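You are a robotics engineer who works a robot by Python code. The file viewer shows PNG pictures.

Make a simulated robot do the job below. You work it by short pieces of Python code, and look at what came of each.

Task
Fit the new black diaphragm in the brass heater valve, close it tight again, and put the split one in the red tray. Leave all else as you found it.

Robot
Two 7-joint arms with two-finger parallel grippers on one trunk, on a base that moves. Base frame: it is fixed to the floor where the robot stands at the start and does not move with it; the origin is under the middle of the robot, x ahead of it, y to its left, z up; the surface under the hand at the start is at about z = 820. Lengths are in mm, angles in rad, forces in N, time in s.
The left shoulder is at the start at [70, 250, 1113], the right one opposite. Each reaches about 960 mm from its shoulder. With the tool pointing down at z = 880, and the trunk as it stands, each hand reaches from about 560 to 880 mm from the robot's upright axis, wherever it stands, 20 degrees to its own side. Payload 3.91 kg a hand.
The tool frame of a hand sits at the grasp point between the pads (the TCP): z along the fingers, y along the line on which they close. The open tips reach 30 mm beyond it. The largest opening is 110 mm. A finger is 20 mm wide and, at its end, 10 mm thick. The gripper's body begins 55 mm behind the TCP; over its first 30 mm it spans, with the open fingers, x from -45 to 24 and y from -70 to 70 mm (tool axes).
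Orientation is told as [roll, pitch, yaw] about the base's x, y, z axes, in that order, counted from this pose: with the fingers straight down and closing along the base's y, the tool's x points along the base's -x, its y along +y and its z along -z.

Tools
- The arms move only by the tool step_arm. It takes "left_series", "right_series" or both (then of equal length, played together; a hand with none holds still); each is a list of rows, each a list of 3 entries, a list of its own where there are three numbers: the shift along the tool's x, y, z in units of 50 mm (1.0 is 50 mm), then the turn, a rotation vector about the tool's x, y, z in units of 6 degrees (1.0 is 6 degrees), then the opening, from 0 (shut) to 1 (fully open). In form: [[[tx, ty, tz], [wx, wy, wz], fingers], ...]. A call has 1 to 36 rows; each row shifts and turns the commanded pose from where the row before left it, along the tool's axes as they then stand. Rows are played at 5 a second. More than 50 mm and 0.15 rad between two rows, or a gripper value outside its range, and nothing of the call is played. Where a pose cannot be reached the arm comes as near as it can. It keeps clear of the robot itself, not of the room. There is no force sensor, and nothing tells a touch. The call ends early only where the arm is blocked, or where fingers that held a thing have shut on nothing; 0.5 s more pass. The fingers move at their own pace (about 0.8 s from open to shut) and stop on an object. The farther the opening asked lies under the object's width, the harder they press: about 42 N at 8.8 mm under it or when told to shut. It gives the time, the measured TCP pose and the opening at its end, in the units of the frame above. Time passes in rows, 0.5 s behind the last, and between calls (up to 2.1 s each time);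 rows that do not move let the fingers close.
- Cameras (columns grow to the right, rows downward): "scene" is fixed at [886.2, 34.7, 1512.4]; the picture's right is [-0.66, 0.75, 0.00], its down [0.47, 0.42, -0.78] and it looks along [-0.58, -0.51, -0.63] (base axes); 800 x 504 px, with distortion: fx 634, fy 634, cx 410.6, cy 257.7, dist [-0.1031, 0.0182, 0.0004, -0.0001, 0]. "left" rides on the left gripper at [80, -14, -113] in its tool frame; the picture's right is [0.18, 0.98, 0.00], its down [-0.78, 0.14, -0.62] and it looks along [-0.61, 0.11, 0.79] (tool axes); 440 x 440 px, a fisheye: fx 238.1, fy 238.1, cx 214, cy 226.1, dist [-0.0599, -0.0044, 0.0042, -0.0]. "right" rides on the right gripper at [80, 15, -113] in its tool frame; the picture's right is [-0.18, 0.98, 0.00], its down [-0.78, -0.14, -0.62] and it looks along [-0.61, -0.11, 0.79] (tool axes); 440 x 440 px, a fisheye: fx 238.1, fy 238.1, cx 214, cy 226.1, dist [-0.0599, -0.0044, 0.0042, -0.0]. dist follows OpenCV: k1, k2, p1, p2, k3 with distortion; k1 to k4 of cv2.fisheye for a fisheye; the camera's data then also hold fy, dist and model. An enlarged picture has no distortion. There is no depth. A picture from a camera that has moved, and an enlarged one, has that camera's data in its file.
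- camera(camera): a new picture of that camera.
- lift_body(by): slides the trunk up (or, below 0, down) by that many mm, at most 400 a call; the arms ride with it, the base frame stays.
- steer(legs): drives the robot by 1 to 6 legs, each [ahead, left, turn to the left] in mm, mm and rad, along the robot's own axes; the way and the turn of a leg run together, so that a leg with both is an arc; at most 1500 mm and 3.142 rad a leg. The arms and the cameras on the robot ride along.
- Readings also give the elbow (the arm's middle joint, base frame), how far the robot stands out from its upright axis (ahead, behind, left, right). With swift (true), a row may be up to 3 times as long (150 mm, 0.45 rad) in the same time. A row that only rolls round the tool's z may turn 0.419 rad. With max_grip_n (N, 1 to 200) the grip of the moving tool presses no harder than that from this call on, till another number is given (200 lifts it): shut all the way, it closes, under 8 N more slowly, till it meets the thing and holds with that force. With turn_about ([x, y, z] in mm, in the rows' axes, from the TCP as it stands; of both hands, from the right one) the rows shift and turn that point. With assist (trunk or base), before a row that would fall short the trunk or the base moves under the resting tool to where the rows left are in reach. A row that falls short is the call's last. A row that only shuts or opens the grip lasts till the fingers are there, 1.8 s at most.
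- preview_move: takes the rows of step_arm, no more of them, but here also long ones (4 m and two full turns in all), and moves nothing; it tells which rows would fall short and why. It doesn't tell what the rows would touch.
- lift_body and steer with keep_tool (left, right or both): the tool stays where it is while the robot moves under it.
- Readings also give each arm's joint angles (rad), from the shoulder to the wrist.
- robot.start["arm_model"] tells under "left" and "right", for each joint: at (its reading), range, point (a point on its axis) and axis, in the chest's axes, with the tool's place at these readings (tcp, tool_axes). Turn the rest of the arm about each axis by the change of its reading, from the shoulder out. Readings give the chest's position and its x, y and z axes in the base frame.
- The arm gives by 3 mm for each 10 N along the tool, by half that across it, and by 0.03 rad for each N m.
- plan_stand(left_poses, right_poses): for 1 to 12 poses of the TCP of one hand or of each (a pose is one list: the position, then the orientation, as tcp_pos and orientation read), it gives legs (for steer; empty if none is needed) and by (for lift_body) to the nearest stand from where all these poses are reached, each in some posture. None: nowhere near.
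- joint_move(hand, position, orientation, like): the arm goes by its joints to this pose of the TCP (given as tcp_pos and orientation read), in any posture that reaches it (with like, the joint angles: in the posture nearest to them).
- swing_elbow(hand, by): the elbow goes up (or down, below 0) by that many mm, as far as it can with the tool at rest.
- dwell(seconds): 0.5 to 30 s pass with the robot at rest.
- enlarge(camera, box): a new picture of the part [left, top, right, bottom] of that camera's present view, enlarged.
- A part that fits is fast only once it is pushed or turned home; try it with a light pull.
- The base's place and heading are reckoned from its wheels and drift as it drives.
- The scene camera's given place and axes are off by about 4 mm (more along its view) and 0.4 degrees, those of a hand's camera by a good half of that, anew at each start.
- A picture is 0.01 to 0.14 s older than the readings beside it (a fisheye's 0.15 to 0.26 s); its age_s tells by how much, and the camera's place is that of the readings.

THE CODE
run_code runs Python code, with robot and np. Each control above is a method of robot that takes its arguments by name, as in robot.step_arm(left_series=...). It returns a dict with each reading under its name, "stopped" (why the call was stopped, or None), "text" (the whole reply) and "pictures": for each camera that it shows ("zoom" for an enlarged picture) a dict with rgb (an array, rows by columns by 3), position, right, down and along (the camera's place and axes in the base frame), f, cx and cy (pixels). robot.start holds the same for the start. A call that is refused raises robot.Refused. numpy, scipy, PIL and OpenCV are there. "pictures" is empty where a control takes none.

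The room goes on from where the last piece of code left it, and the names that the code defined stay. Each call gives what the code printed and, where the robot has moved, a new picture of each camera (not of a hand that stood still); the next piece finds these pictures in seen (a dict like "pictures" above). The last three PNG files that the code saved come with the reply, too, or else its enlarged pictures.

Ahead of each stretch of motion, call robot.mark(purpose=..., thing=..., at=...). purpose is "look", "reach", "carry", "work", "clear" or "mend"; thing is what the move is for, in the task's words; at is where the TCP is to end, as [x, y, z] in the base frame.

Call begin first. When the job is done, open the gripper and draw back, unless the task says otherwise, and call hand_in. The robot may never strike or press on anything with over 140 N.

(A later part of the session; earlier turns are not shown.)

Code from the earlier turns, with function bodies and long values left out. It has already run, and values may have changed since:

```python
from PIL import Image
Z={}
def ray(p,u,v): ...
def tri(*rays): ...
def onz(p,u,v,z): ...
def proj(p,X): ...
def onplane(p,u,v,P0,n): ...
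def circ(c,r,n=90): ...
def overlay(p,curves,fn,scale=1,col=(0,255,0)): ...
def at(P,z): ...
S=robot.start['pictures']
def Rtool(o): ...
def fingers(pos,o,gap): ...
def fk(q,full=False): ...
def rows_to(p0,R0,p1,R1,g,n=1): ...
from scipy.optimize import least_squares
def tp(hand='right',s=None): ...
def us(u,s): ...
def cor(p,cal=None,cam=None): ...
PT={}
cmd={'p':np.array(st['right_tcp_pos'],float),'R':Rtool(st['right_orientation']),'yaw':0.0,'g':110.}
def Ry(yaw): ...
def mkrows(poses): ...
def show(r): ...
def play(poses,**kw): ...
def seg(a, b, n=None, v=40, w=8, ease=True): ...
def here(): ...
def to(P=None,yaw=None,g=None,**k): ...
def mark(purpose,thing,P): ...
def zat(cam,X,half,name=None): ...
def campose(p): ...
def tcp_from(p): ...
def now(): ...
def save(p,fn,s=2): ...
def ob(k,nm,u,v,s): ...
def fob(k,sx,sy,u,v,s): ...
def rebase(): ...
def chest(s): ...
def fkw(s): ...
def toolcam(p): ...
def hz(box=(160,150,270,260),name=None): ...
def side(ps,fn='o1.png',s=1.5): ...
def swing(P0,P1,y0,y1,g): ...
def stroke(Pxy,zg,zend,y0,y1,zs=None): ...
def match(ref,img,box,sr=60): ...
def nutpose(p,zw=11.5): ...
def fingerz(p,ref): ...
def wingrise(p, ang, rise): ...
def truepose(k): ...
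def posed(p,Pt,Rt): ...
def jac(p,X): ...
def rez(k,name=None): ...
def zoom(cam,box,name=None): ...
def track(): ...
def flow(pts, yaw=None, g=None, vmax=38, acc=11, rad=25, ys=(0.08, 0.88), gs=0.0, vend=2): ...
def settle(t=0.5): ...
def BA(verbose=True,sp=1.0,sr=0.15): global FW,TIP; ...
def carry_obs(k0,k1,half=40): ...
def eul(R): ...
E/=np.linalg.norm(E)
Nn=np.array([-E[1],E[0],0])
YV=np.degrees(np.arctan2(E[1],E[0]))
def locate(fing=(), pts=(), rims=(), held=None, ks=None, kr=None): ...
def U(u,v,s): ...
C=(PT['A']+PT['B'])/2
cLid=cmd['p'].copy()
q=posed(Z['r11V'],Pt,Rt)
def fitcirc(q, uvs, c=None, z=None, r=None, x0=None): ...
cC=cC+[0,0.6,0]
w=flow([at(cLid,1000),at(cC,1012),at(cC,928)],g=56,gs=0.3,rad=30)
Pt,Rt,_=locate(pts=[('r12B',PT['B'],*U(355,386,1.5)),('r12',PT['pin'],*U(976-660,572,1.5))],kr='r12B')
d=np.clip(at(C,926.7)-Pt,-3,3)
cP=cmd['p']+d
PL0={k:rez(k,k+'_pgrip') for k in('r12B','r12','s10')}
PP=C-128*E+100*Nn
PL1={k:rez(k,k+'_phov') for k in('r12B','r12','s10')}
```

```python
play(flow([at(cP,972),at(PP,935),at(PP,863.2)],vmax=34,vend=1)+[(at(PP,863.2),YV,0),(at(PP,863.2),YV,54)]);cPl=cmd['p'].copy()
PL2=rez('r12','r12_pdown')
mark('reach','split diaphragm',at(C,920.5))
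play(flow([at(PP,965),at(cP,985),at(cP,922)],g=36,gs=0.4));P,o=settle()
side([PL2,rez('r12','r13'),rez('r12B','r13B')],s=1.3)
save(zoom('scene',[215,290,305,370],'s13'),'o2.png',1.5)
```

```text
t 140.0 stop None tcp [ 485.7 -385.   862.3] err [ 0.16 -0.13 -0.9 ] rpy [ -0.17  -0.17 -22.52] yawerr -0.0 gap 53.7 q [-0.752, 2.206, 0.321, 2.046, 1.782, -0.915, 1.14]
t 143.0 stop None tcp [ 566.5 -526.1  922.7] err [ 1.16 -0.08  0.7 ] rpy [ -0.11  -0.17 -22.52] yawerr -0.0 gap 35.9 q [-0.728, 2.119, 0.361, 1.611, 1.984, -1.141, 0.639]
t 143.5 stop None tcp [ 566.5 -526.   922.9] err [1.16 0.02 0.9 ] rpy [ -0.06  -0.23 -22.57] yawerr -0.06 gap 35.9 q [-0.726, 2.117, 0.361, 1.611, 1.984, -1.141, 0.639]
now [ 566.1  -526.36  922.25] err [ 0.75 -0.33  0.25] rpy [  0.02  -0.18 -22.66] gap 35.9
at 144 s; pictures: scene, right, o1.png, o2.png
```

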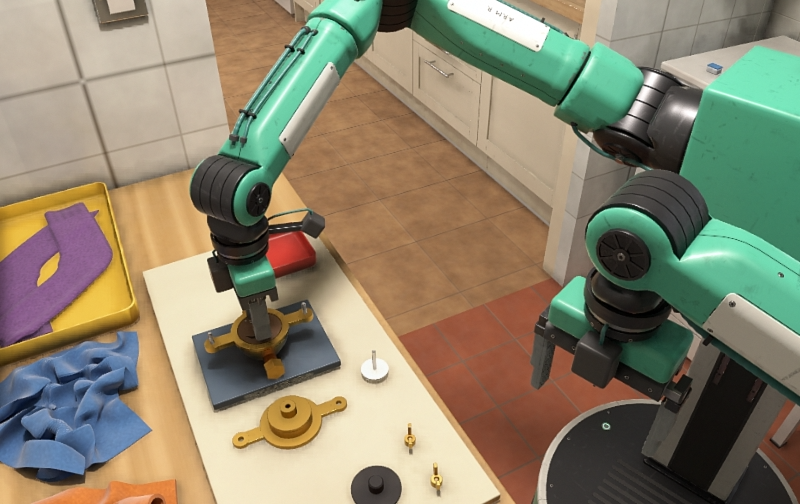

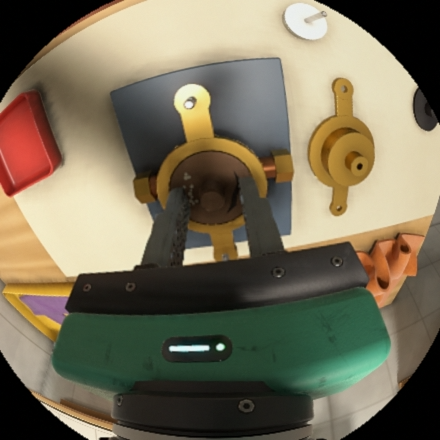

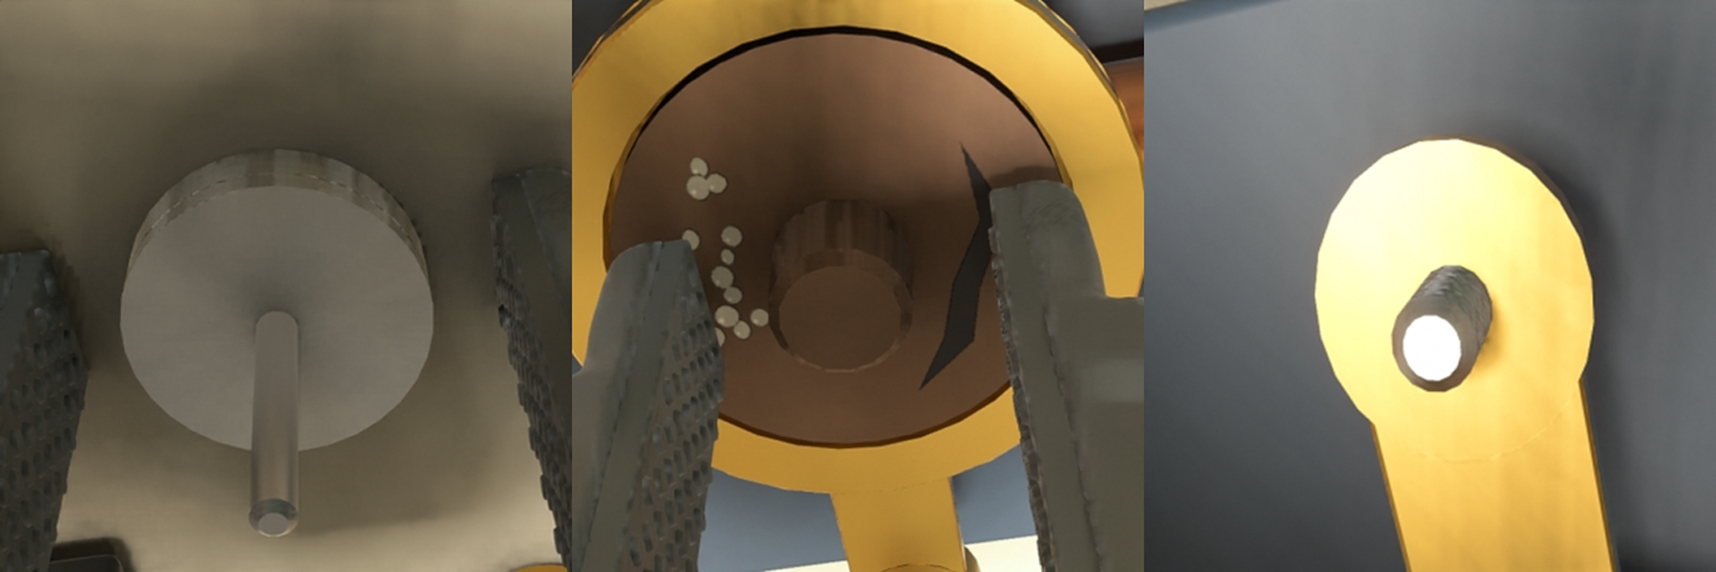

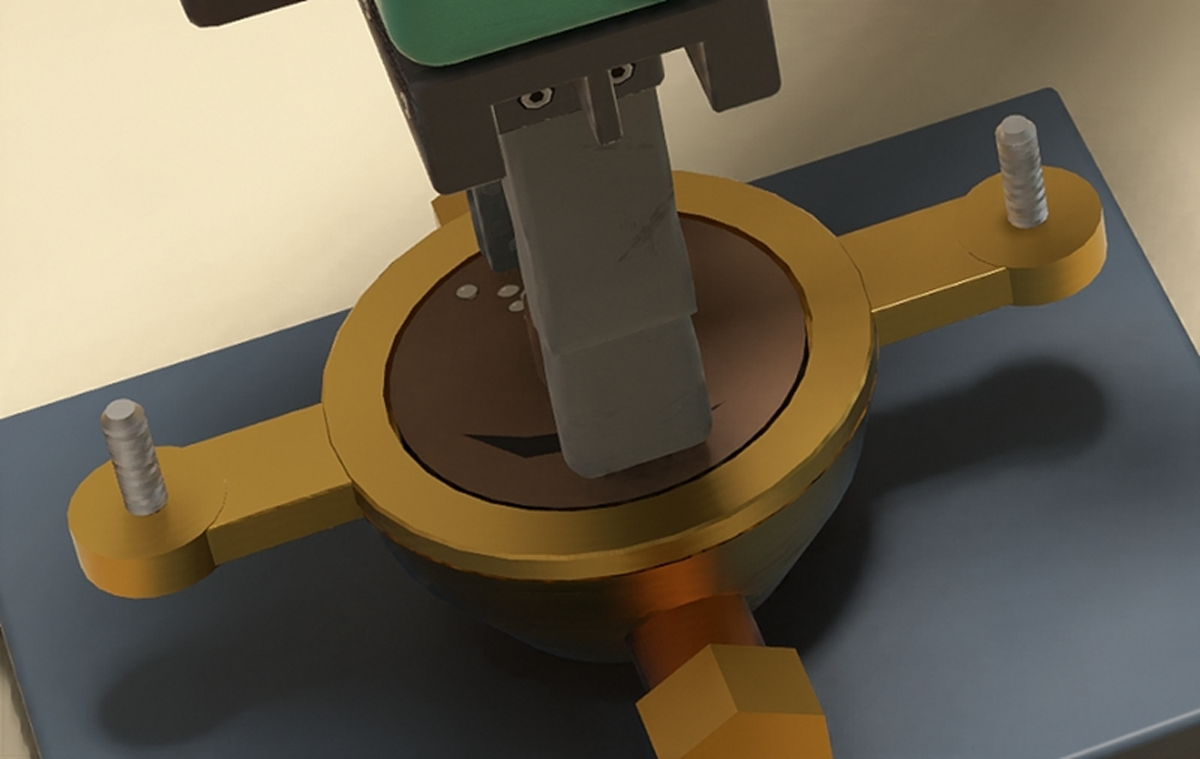

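```python
cD=cmd['p'].copy()
play([(cD,YV,0)])
TRAY=np.array([407,-680,835.])
mark('carry','split diaphragm (to the red tray)',at(TRAY,874))
play([(cD+[0,0,z],YV,0) for z in(2,6,12)]);P,o=settle()
save(rez('r12','r14'),'o1.png',1.5)
p=zoom('scene',[235,212,325,288],'sT')
sq=lambda c,h,z:np.array([at(c+h*(a*E+b*Nn),z) for a,b in((1,1),(1,-1),(-1,-1),(-1,1),(1,1))])
overlay(cor(dict(S['scene'],cam='scene')),[sq(TRAY,52,860),circ(TRAY,30)],'o2.png',4);Image.open('o2.png').crop((880,820,1360,1180)).resize((960,720)).save('o2.png')
p=zat('right',TRAY+[0,0,10],50,'rT');overlay(cor(p),[sq(TRAY,52,860),circ(TRAY,30)],'o3.png',2)
```

```text
t 144.1 stop None tcp [ 566.2 -527.4  921. ] err [ 0.86 -1.38 -1.  ] rpy [  0.    -0.23 -22.57] yawerr -0.06 gap 16.4 q [-0.728, 2.117, 0.361, 1.609, 1.986, -1.141, 0.635]
t 145.2 stop None tcp [ 565.6 -526.8  934.6] err [ 0.26 -0.78  0.6 ] rpy [  0.    -0.11 -22.57] yawerr -0.06 gap 16.4 q [-0.705, 2.117, 0.363, 1.613, 1.991, -1.164, 0.635]
t 145.7 stop None tcp [ 565.8 -526.7  934.7] err [ 0.46 -0.68  0.7 ] rpy [  0.    -0.23 -22.57] yawerr -0.06 gap 16.4 q [-0.703, 2.117, 0.363, 1.613, 1.991, -1.164, 0.635]
now [ 565.59 -525.78  934.22] err [0.25 0.24 0.22] rpy [  0.09  -0.24 -22.74] gap 16.4
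at 146 s; pictures: scene, right, o1.png, o2.png, o3.png
```

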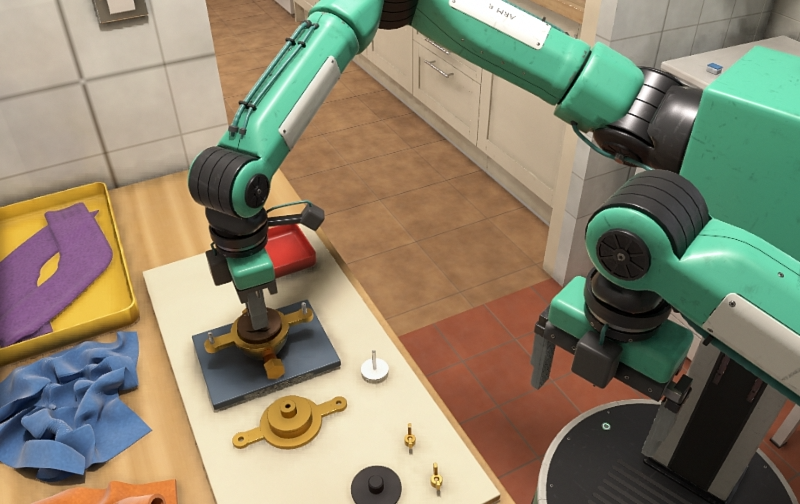

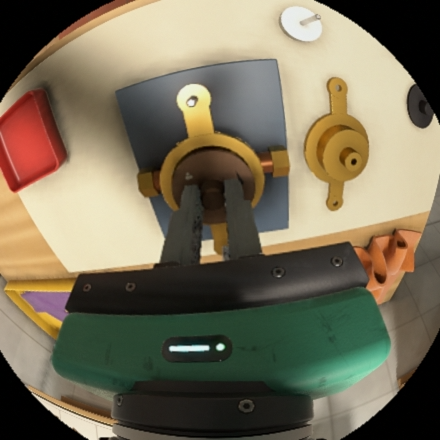

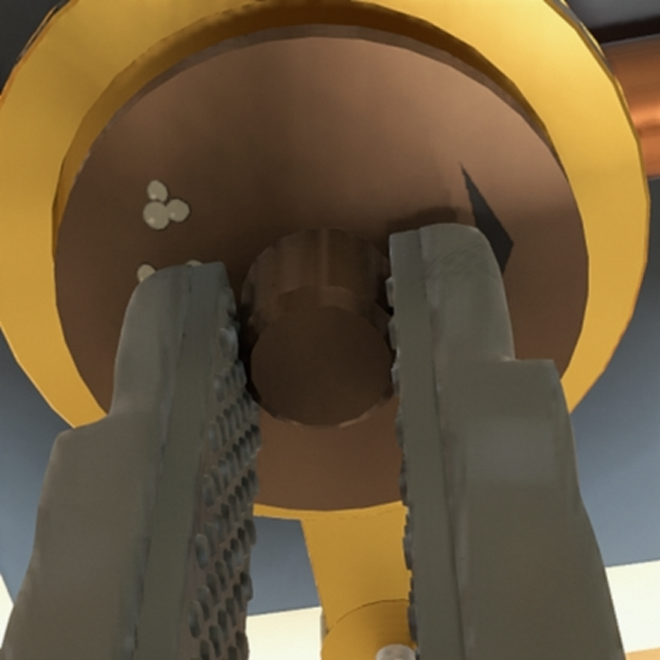

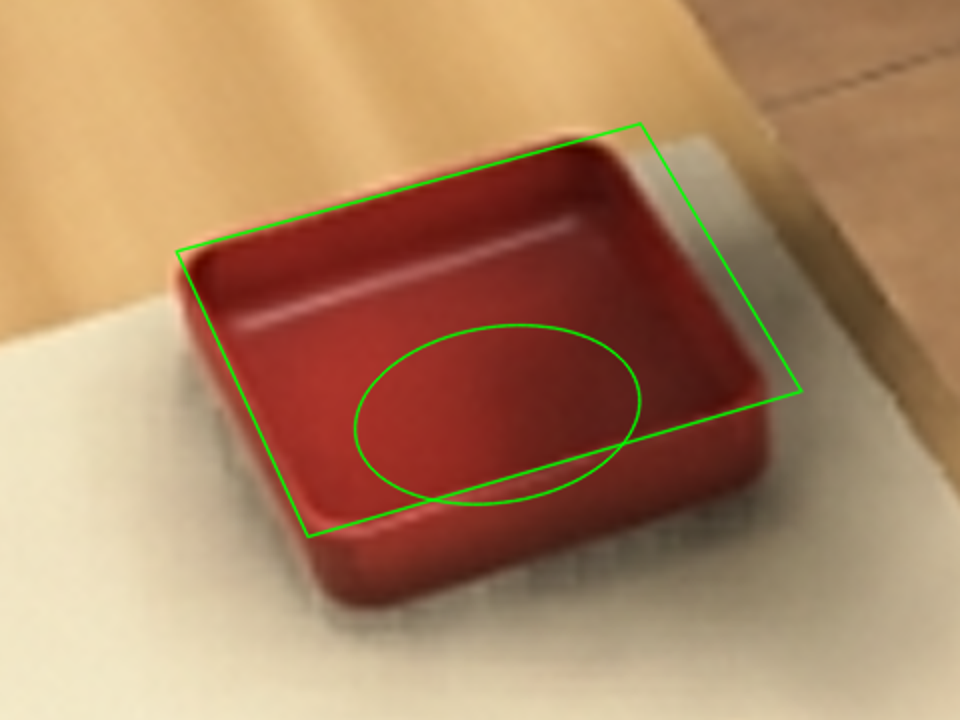

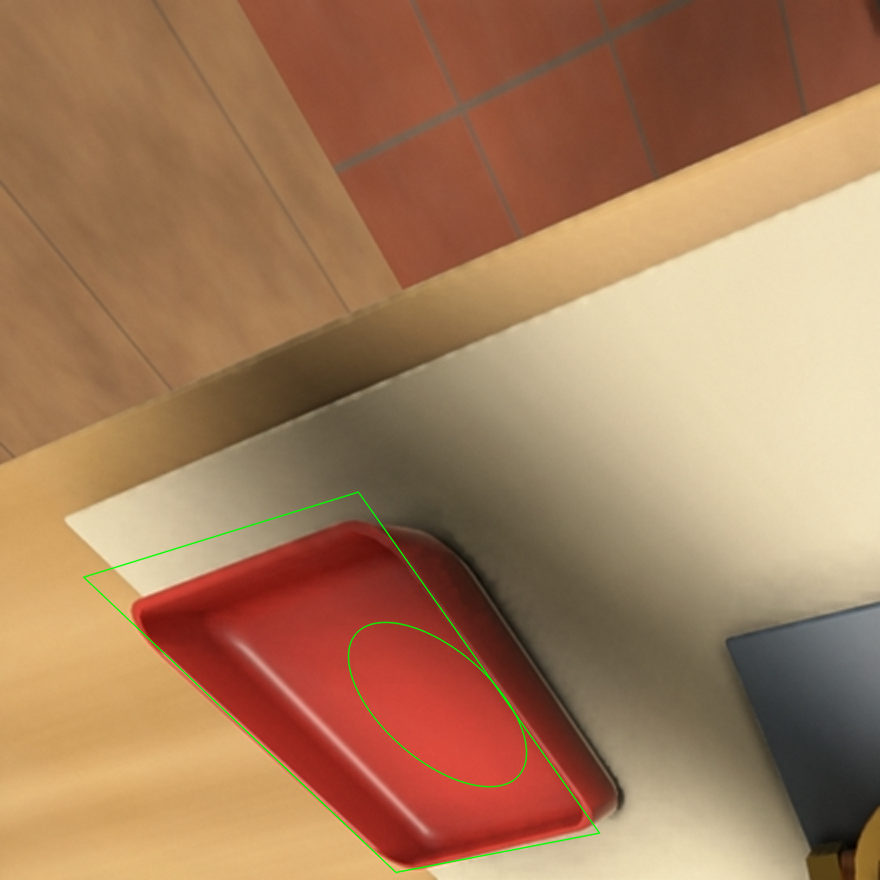

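```python
TRAY=TRAY+2.5*E
play(flow([at(cD,990),at(TRAY,945),at(TRAY,874)],vmax=36,vend=1));P,o=settle()
side([Z['r14'],rez('r12')]);save(rez('sT'),'o2.png',1.2);save(rez('s13','sOpen'),'o3.png',1.5)
```

```text
t 148.9 stop None tcp [ 410.1 -684.3  876.6] err [ 0.79 -3.34  2.6 ] rpy [  0.    -0.23 -22.57] yawerr -0.06 gap 16.4 q [0.283, 1.813, -0.649, 1.663, 1.782, -1.197, 0.335]
t 149.5 stop None tcp [ 410.2 -684.3  876.6] err [ 0.89 -3.34  2.6 ] rpy [  0.    -0.11 -22.57] yawerr -0.06 gap 16.4 q [0.283, 1.813, -0.648, 1.663, 1.782, -1.197, 0.335]
now [ 409.57 -683.59  876.87] err [ 0.26 -2.63  2.87] rpy [  0.04  -0.2  -22.61] gap 16.4
at 149 s; pictures: scene, right, o1.png, o2.png, o3.png
```

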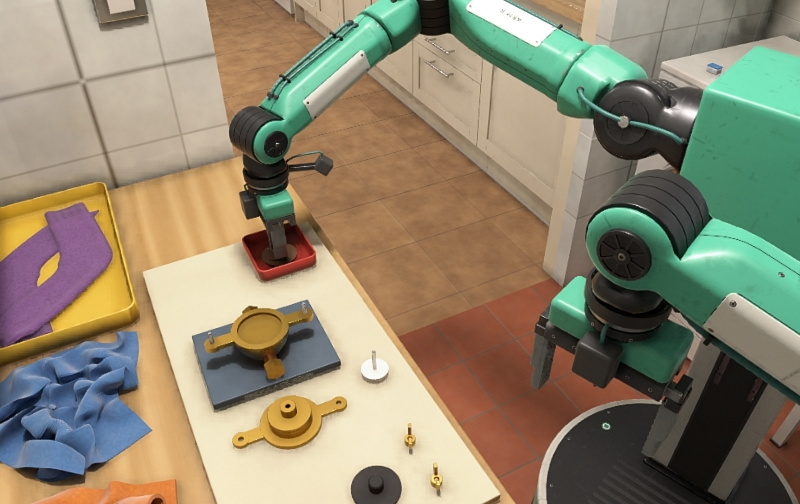

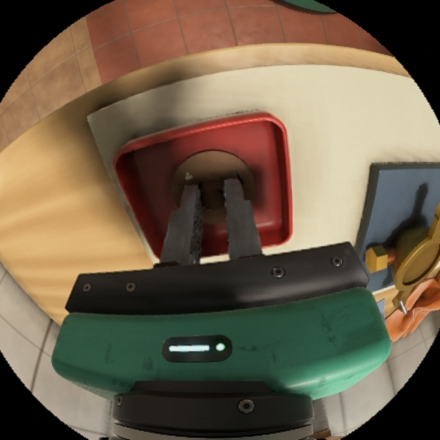

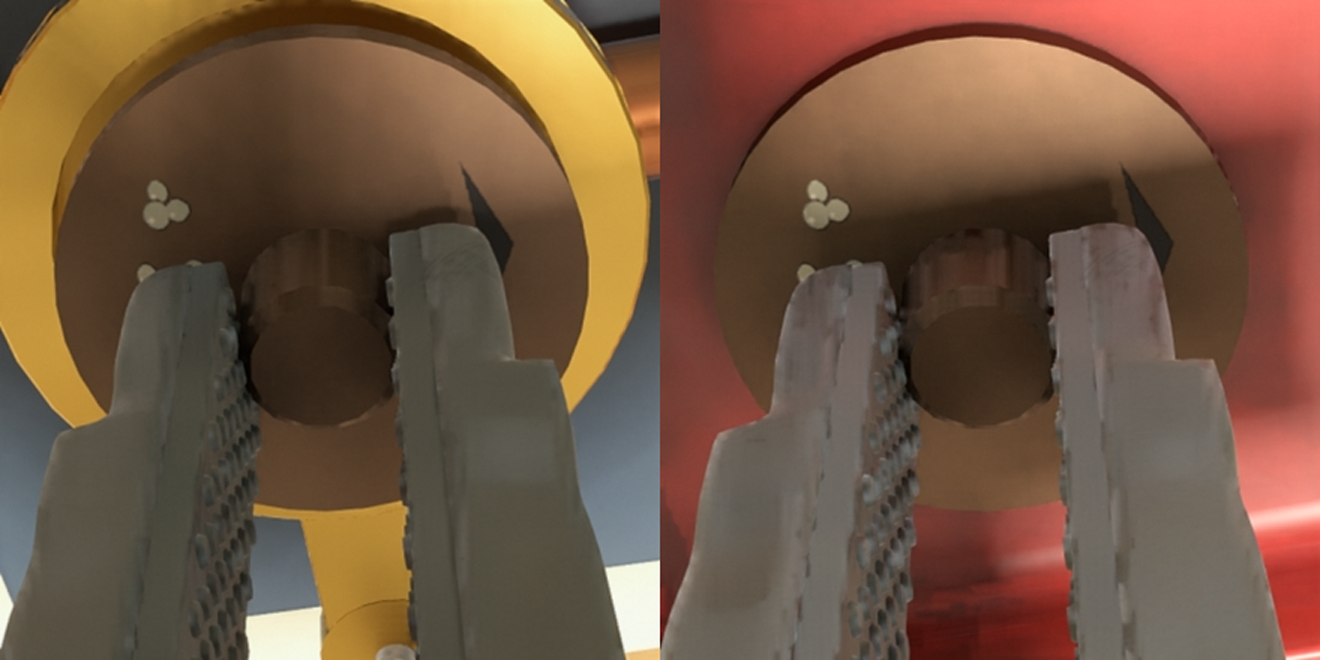

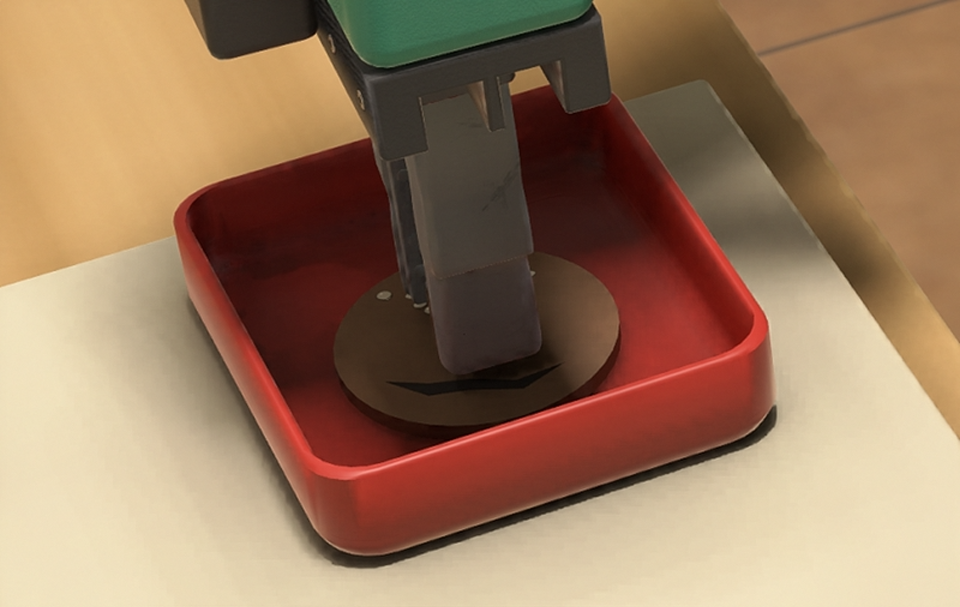

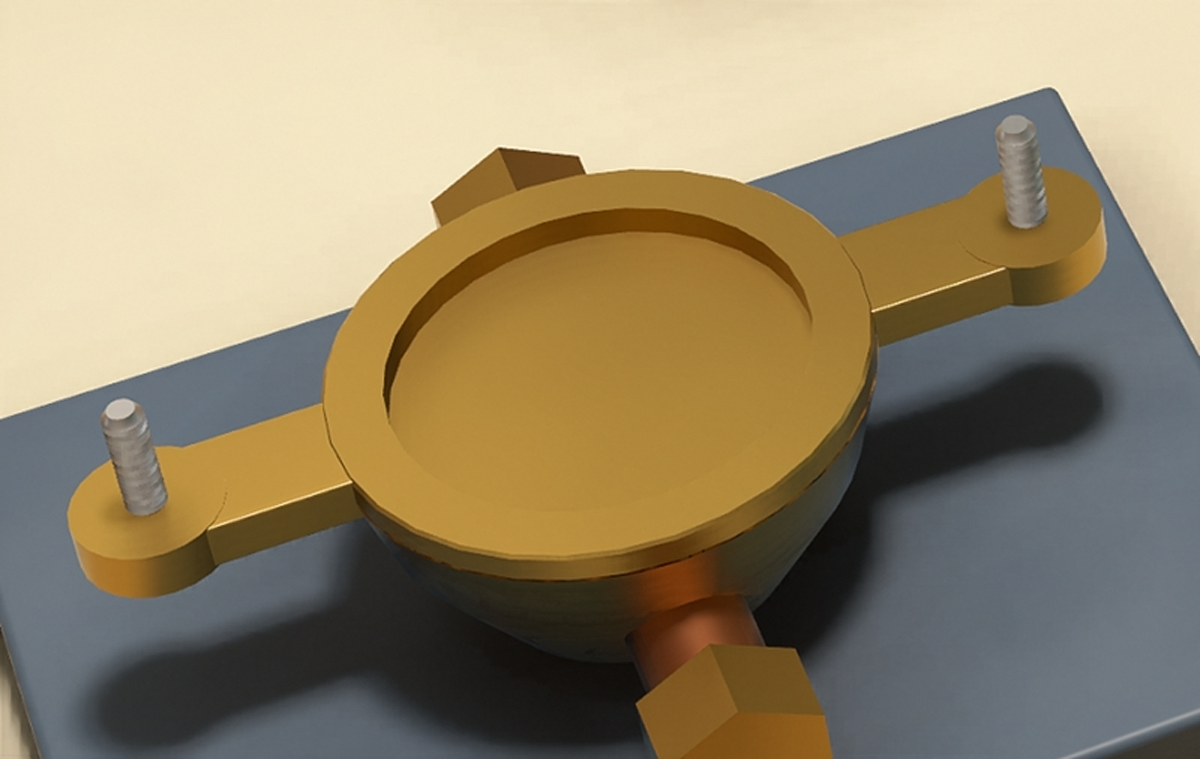

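```python
play([(at(TRAY,871.5),YV,0),(at(TRAY,871.3),YV,0)])
mark('clear','split diaphragm',at(TRAY,874))
play([(at(TRAY,871.3),YV,36)])
K=PT['knob'].copy();cK=K+[0,1,0]
mark('reach','new black diaphragm',at(K,869))
w=flow([at(TRAY,975),at((TRAY+cK)/2,985),at(cK,935),at(cK,872)],rad=35,vmax=44)
print(robot.preview_move(right_series=mkrows(w)[0])['text'],len(w))
play(w);P,o=settle()
save(rez('r12','r15'),'o1.png',2);save(zat('scene',K-[0,0,10],36,'s15'),'o2.png',1.5);save(rez('sT'),'o3.png',1)
```

```text
t 149.9 stop None tcp [ 410.2 -684.2  876.5] err [ 0.89 -3.24  5.2 ] rpy [ -0.06  -0.29 -22.57] yawerr -0.06 gap 16.4 q [0.283, 1.813, -0.649, 1.663, 1.78, -1.194, 0.337]
t 150.6 stop None tcp [ 410.5 -681.7  870.3] err [ 1.19 -0.74 -1.  ] rpy [  0.    -0.11 -22.57] yawerr -0.06 gap 36.5 q [0.279, 1.808, -0.651, 1.665, 1.775, -1.19, 0.342]
every row is in reach 19
t 154.9 stop None tcp [ 615.8 -261.6  869.6] err [ 2.05 -1.46 -2.4 ] rpy [  0.    -0.23 -22.57] yawerr -0.06 gap 36.5 q [-1.077, 2.534, 0.695, 1.688, 1.965, -0.991, 1.176]
t 155.5 stop None tcp [ 615.9 -261.5  869.6] err [ 2.15 -1.36 -2.4 ] rpy [ -0.06  -0.23 -22.57] yawerr -0.06 gap 36.5 q [-1.077, 2.536, 0.695, 1.686, 1.965, -0.991, 1.176]
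now [ 615.34 -260.75  870.23] err [ 1.59 -0.61 -1.77] rpy [  0.05  -0.25 -22.64] gap 36.5
at 155 s; pictures: scene, right, o1.png, o2.png, o3.png
```

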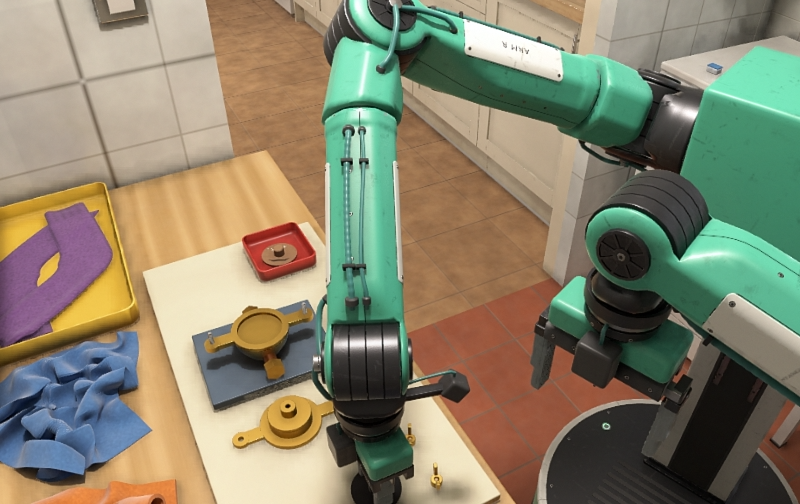

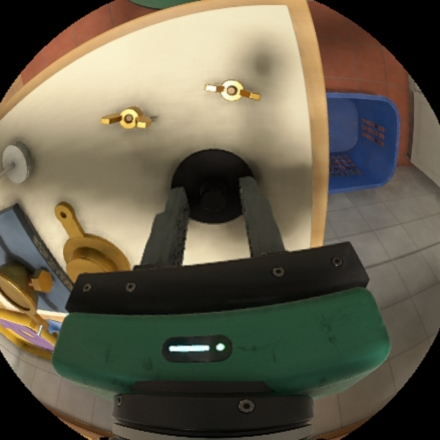

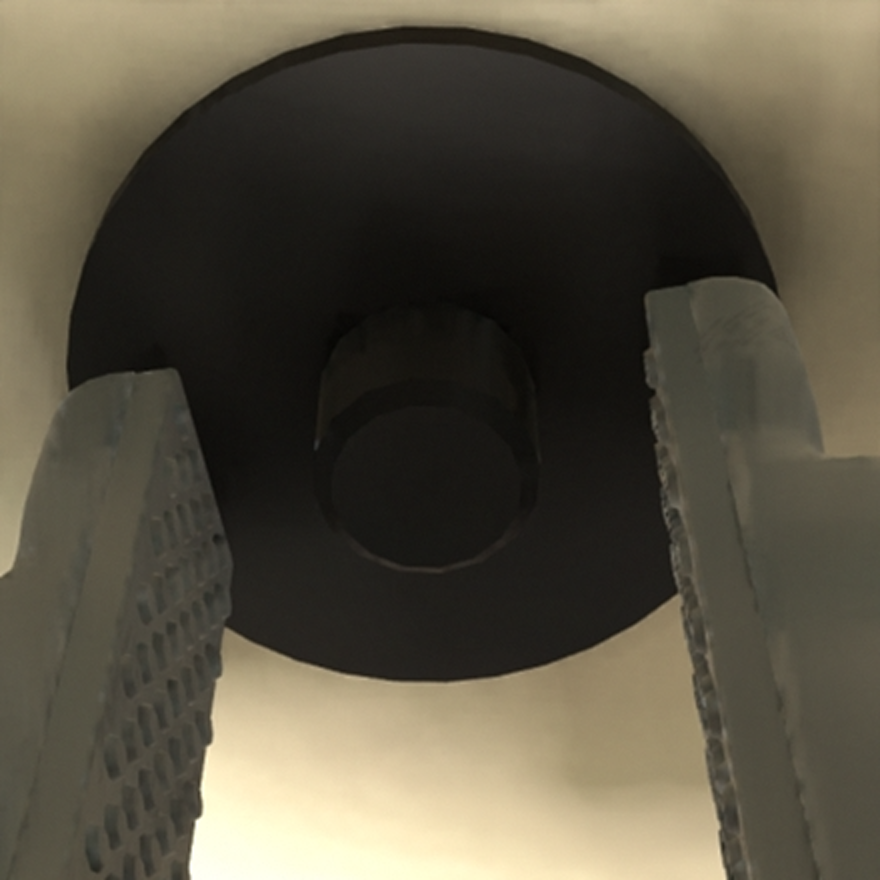

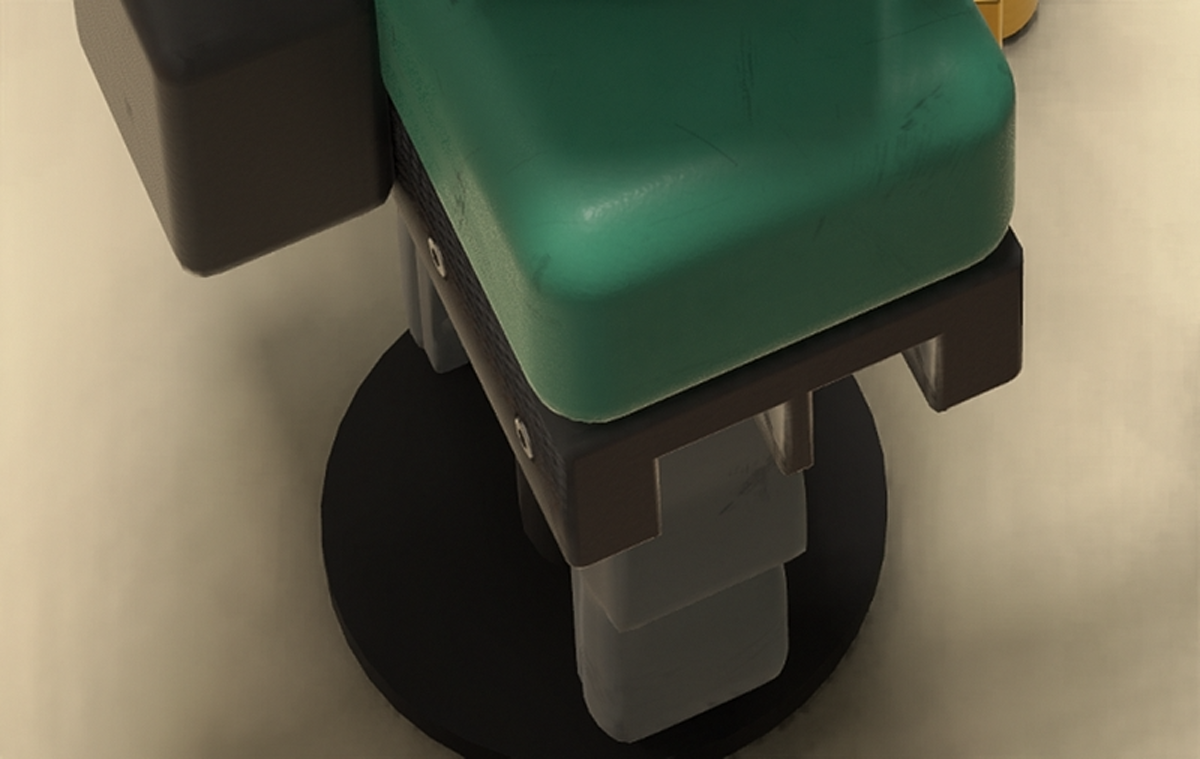

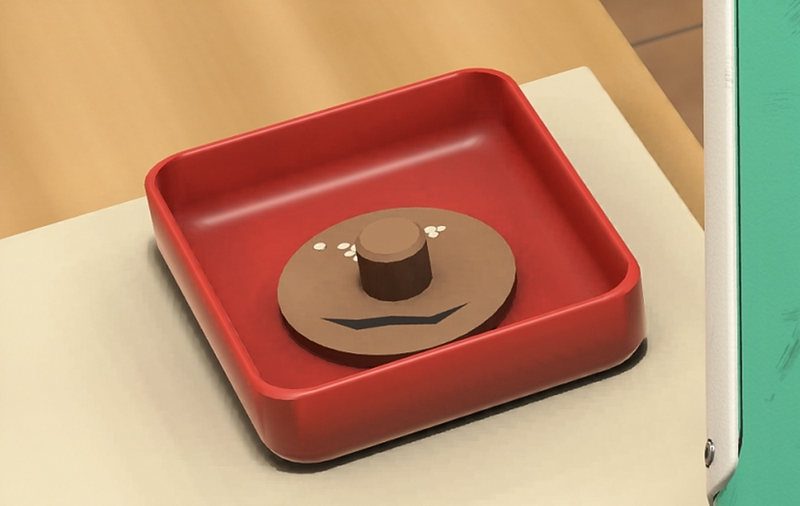

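```python
cK=cmd['p']+[-1,-.2,0]
play([(cK,YV,36),(cK,YV,0)])
mark('carry','new black diaphragm (into the valve)',at(C,921))
play(flow([at(cK,965),at(cD,985),at(cD,929)],rad=30,vend=1));P,o=settle()
save(rez('r12','r16'),'o1.png',2);save(rez('s13','s16'),'o2.png',1.5);side([rez('r12B','r16B'),rez('r10A','r16A')],'o3.png')
```

```text
t 156.1 stop None tcp [ 612.9 -261.2  871.2] err [ 0.15 -0.86 -0.8 ] rpy [  0.    -0.11 -22.57] yawerr -0.06 gap 16.2 q [-1.073, 2.532, 0.695, 1.689, 1.967, -0.993, 1.176]
t 159.4 stop None tcp [ 567.6 -527.8  929.2] err [ 2.26 -1.78  0.2 ] rpy [  0.    -0.11 -22.57] yawerr -0.06 gap 15.9 q [-0.798, 2.035, 0.531, 1.606, 1.89, -1.25, 0.67]
t 159.9 stop None tcp [ 567.4 -527.8  929.2] err [ 2.06 -1.78  0.2 ] rpy [  0.    -0.11 -22.57] yawerr -0.06 gap 16.3 q [-0.796, 2.035, 0.531, 1.607, 1.888, -1.25, 0.67]
now [ 566.8  -527.62  928.6 ] err [ 1.46 -1.6  -0.4 ] rpy [  0.08  -0.23 -22.68] gap 16.3
at 160 s; pictures: scene, right, o1.png, o2.png, o3.png
```

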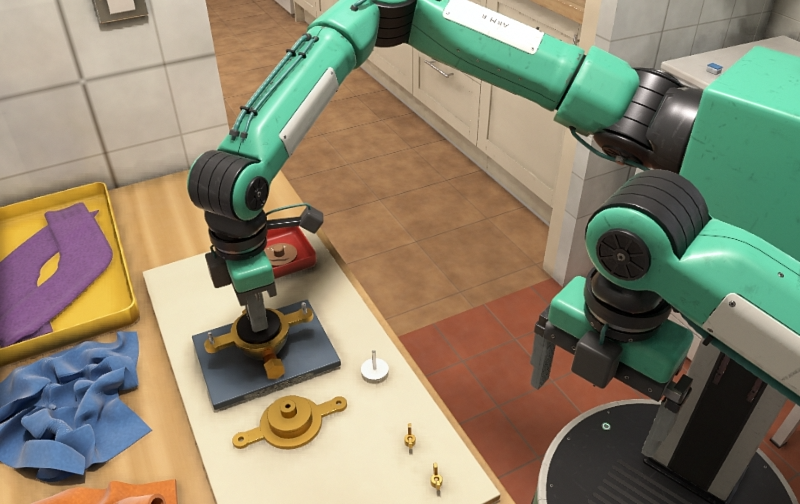

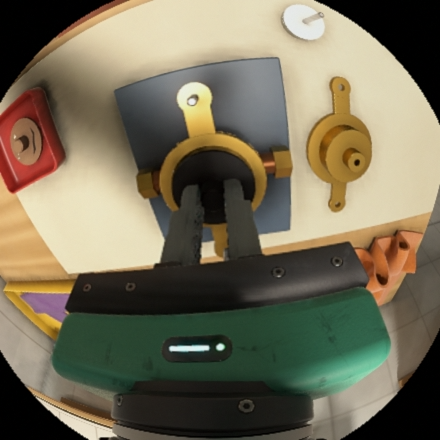

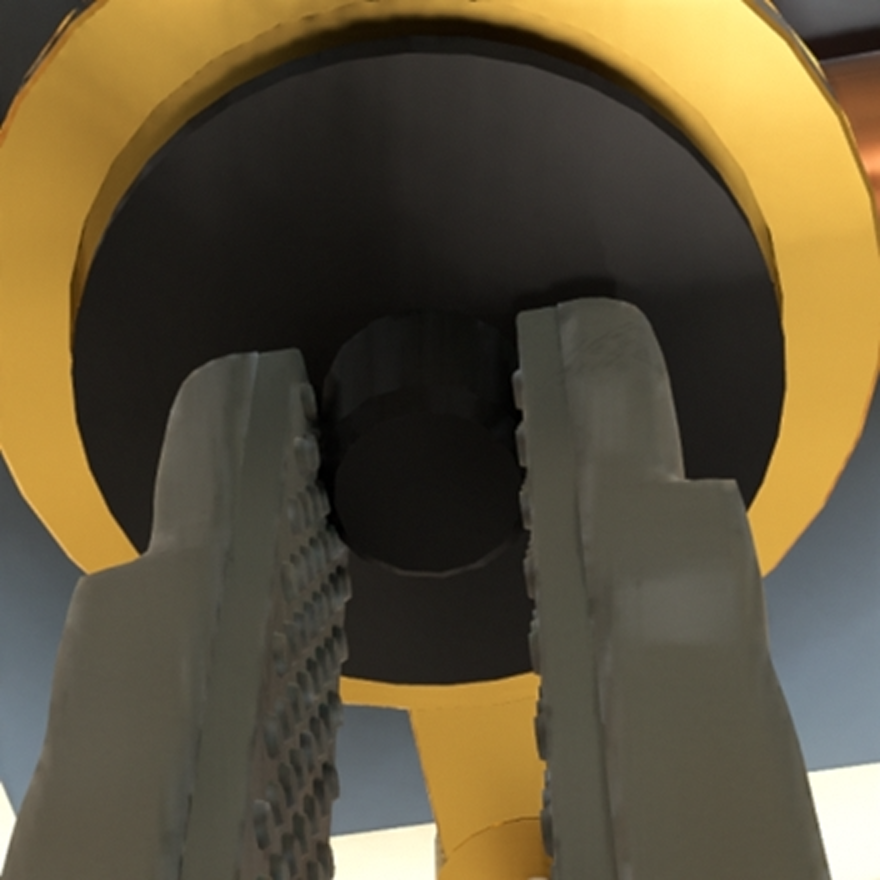

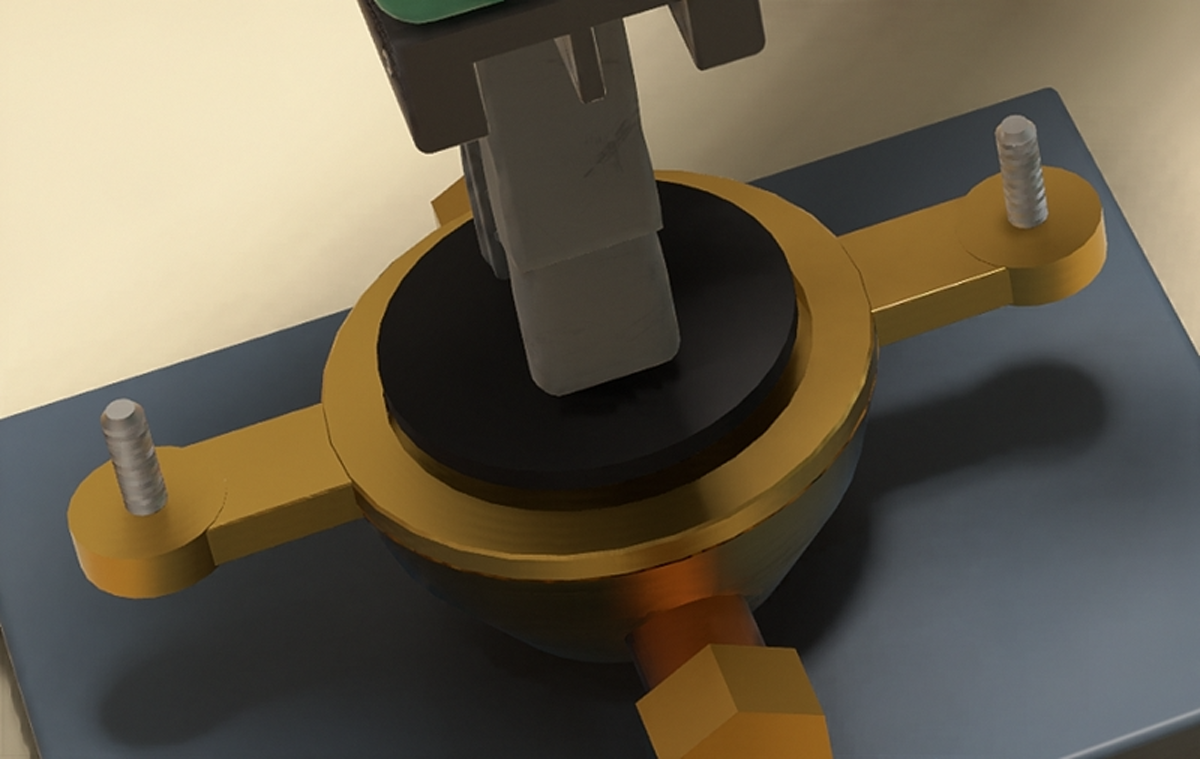

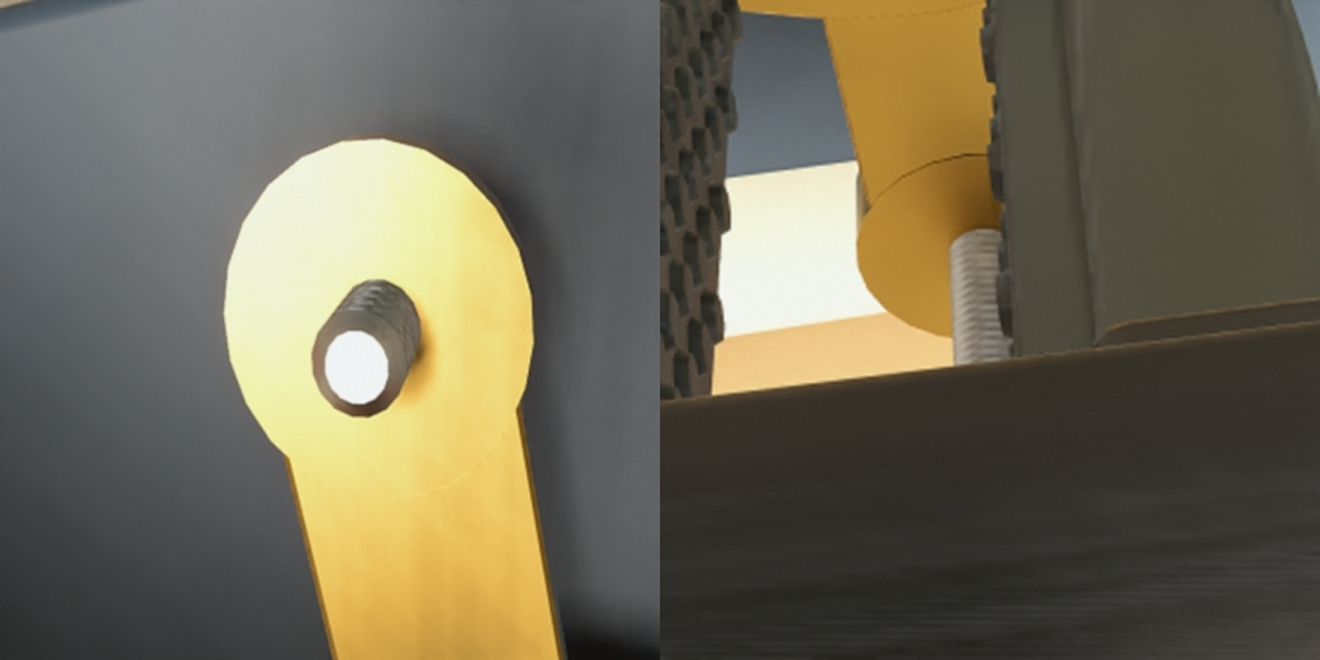

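```python
so=cor(Z['sOpen'])
print('seat',fitcirc(so,[U(u,v,1.5) for u,v in[(384,385),(470,256),(630,208),(750,236),(811,315)]],z=887.7))
print('floor',fitcirc(so,[U(u,v,1.5) for u,v in[(391,400),(470,284),(630,232),(750,257),(806,315)]],c=C,r=30.8))
Cs=at(C,887.7)
Pt,Rt,_=locate(pts=[('r16B',PT['B'],*U(357,367,1.5))],rims=[('r16',Cs,30.8,*U(u,v,2)) for u,v in[(70,300),(118,153),(716,131),(771,240)]]+[('r16',Cs,39.7,*U(u,v,2)) for u,v in[(78,568),(370,707),(852,450),(775,570)]],kr='r16')
def fit2(views,r,x0):
    s=least_squares(lambda x:[np.linalg.norm(onz(q,u,v,x[2])[:2]-x[:2])-r for q,uvs in views for u,v in uvs],x0);print(s.x,'off',s.x[:2]-C[:2],np.round(s.fun,2));return s.x
X=fit2([(posed(Z['r16'],Pt,Rt),[U(u,v,2) for u,v in[(72,380),(430,54),(787,370),(430,685),(100,495),(766,480)]]),(cor(Z['s16']),[U(u,v,1.5) for u,v in[(377,350),(420,257),(700,191),(795,292),(570,469)]])],29.9,at(C,894))
```

```text
seat ((array([ 565.69, -526.33]), 887.7, np.float64(30.79671577041351)), array([-0.05,  0.08,  0.02, -0.13,  0.09]))
floor ((array([ 565.49, -526.26,  906.11]), np.float64(882.5945423095217), 30.8), array([ 0.1 ,  0.17,  0.02, -0.21, -0.41]))
hand [ 566.2  -526.54  930.02] [  0.08  -0.27 -22.7 ] minus cmd [ 0.86 -0.51  1.02] cost 2.4 sd [0.14 0.15 0.3 ] held in tool []
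[ 566.32 -526.43  895.29] off [ 0.83 -0.17] [-0.03  0.12  0.05 -0.18  0.04  0.11 -0.03  0.15 -0.41  0.01 -0.37]
at 160 s; pictures: none, as the robot has not moved
```

```python
c0=cmd['p'].copy()
play([(c0+[-.7,.15,-z],YV,0) for z in(1,2.5,4.5,7,9)]);P,o=settle()
save(rez('r12','r17'),'o1.png',2);save(rez('s13','s17'),'o2.png',1.5)
```

```text
t 161.1 stop None tcp [ 564.6 -526.7  920.9] err [-0.04 -0.83  0.9 ] rpy [ -0.06  -0.23 -22.57] yawerr -0.06 gap 15.8 q [-0.81, 2.035, 0.527, 1.609, 1.883, -1.232, 0.674]
t 161.6 stop None tcp [ 564.4 -526.2  920.8] err [-0.24 -0.33  0.8 ] rpy [ -0.06  -0.23 -22.57] yawerr -0.06 gap 16.1 q [-0.81, 2.035, 0.527, 1.611, 1.883, -1.232, 0.675]
now [ 566.3  -527.32  922.  ] err [ 1.66 -1.45  2.  ] rpy [  0.02  -0.22 -22.6 ] gap 16.1
at 162 s; pictures: scene, right, o1.png, o2.png
```

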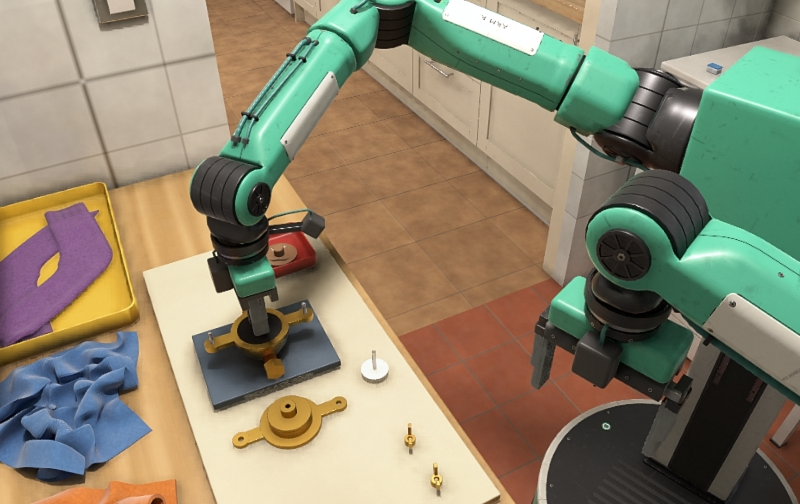

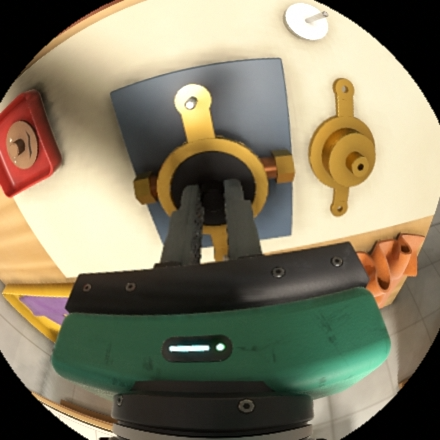

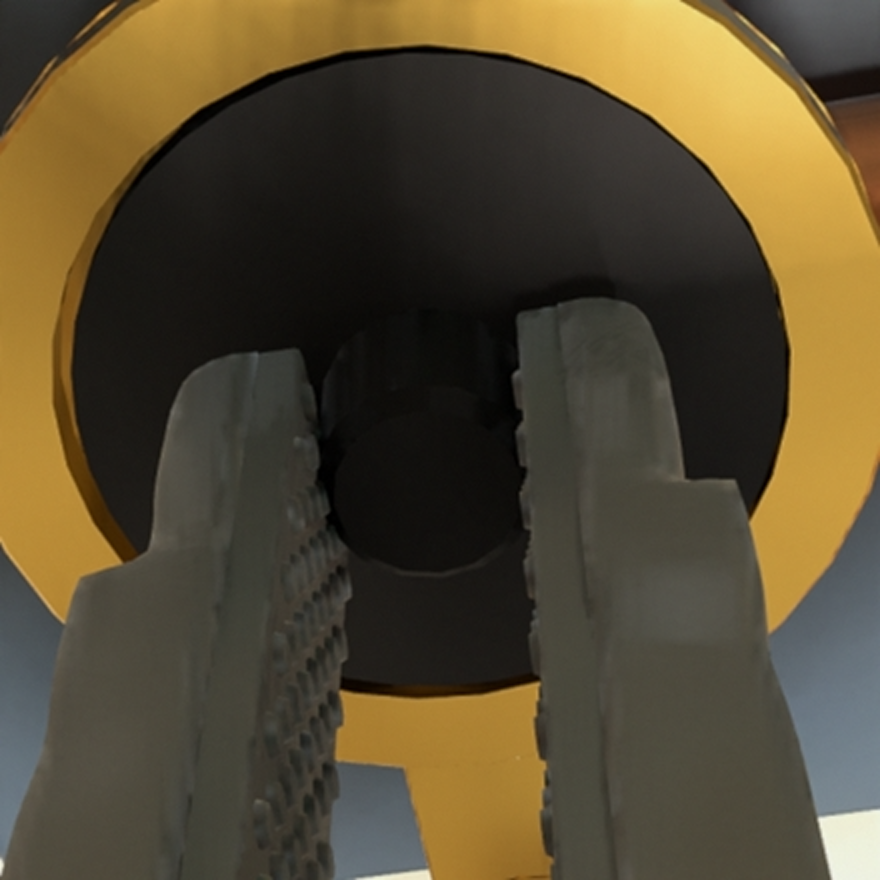

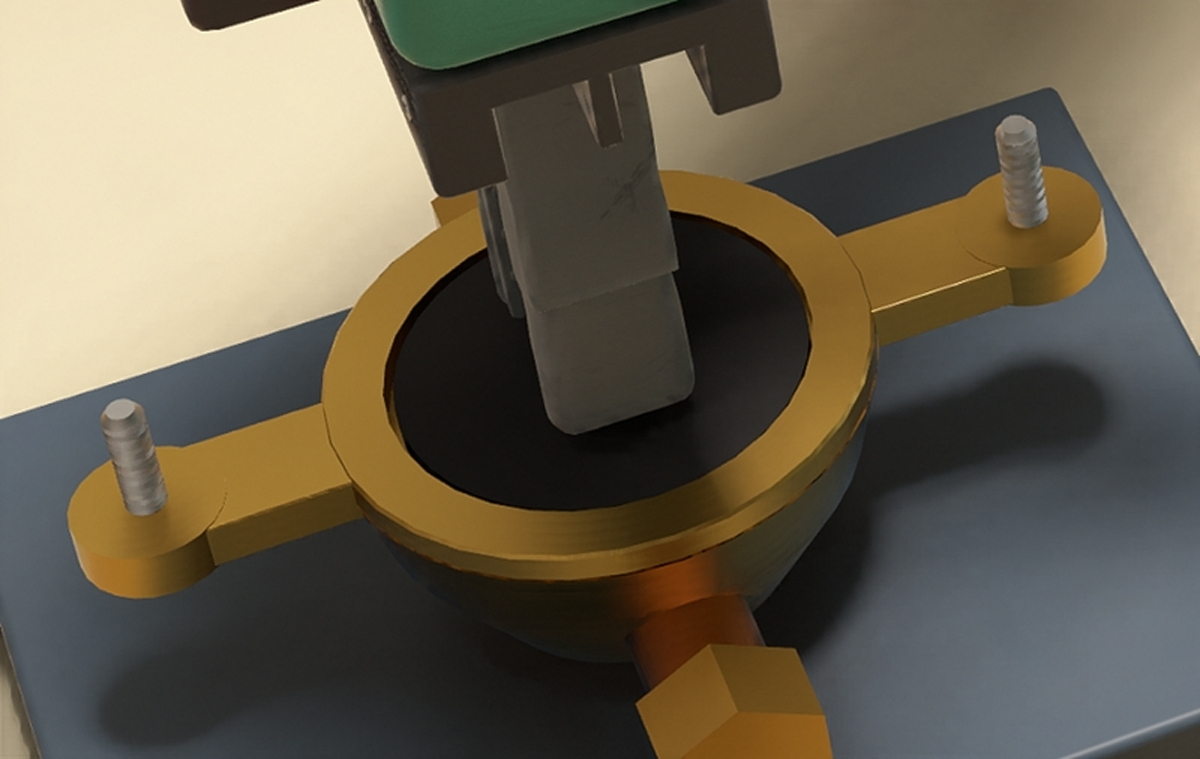

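```python
c0=cmd['p']+[0,0,1]-0.7*Nn
play([(c0,YV,0),(c0,YV,0),(c0,YV,0)])
mark('clear','new black diaphragm',c0)
play([(c0,YV,36)]);rez('r12','r18');rez('r12B','r18B')
mark('reach','push plate',at(PP,863))
play(flow([at(c0,985),at(PP,965),at(PP,864.5)],g=56,gs=0.3));P,o=settle()
side([Z['r18'],rez('r12','r19'),PL0['r12']],s=1.3);save(rez('s13','s19'),'o2.png',1.5)
```

```text
t 162.3 stop None tcp [ 564.1 -526.7  920.8] err [-0.27 -0.18 -0.2 ] rpy [  0.    -0.11 -22.57] yawerr -0.06 gap 16.1 q [-0.808, 2.033, 0.527, 1.609, 1.885, -1.232, 0.672]
t 162.9 stop None tcp [ 566.7 -527.3  921.7] err [ 2.33 -0.78  0.7 ] rpy [  0.11   0.06 -22.63] yawerr -0.12 gap 36.1 q [-0.812, 2.033, 0.527, 1.607, 1.887, -1.232, 0.67]
t 166.0 stop None tcp [ 488.6 -386.3  863.8] err [ 3.06 -1.43 -0.7 ] rpy [  0.    -0.29 -22.63] yawerr -0.12 gap 56.1 q [-0.846, 2.082, 0.497, 2.04, 1.696, -1.059, 1.161]
t 166.5 stop None tcp [ 488.5 -386.4  863.8] err [ 2.96 -1.53 -0.7 ] rpy [  0.    -0.29 -22.63] yawerr -0.12 gap 56.1 q [-0.846, 2.082, 0.497, 2.04, 1.696, -1.059, 1.161]
now [ 487.69 -385.55  864.91] err [ 2.16 -0.68  0.41] rpy [  0.09  -0.23 -22.72] gap 56.1
at 166 s; pictures: scene, right, o1.png, o2.png
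```

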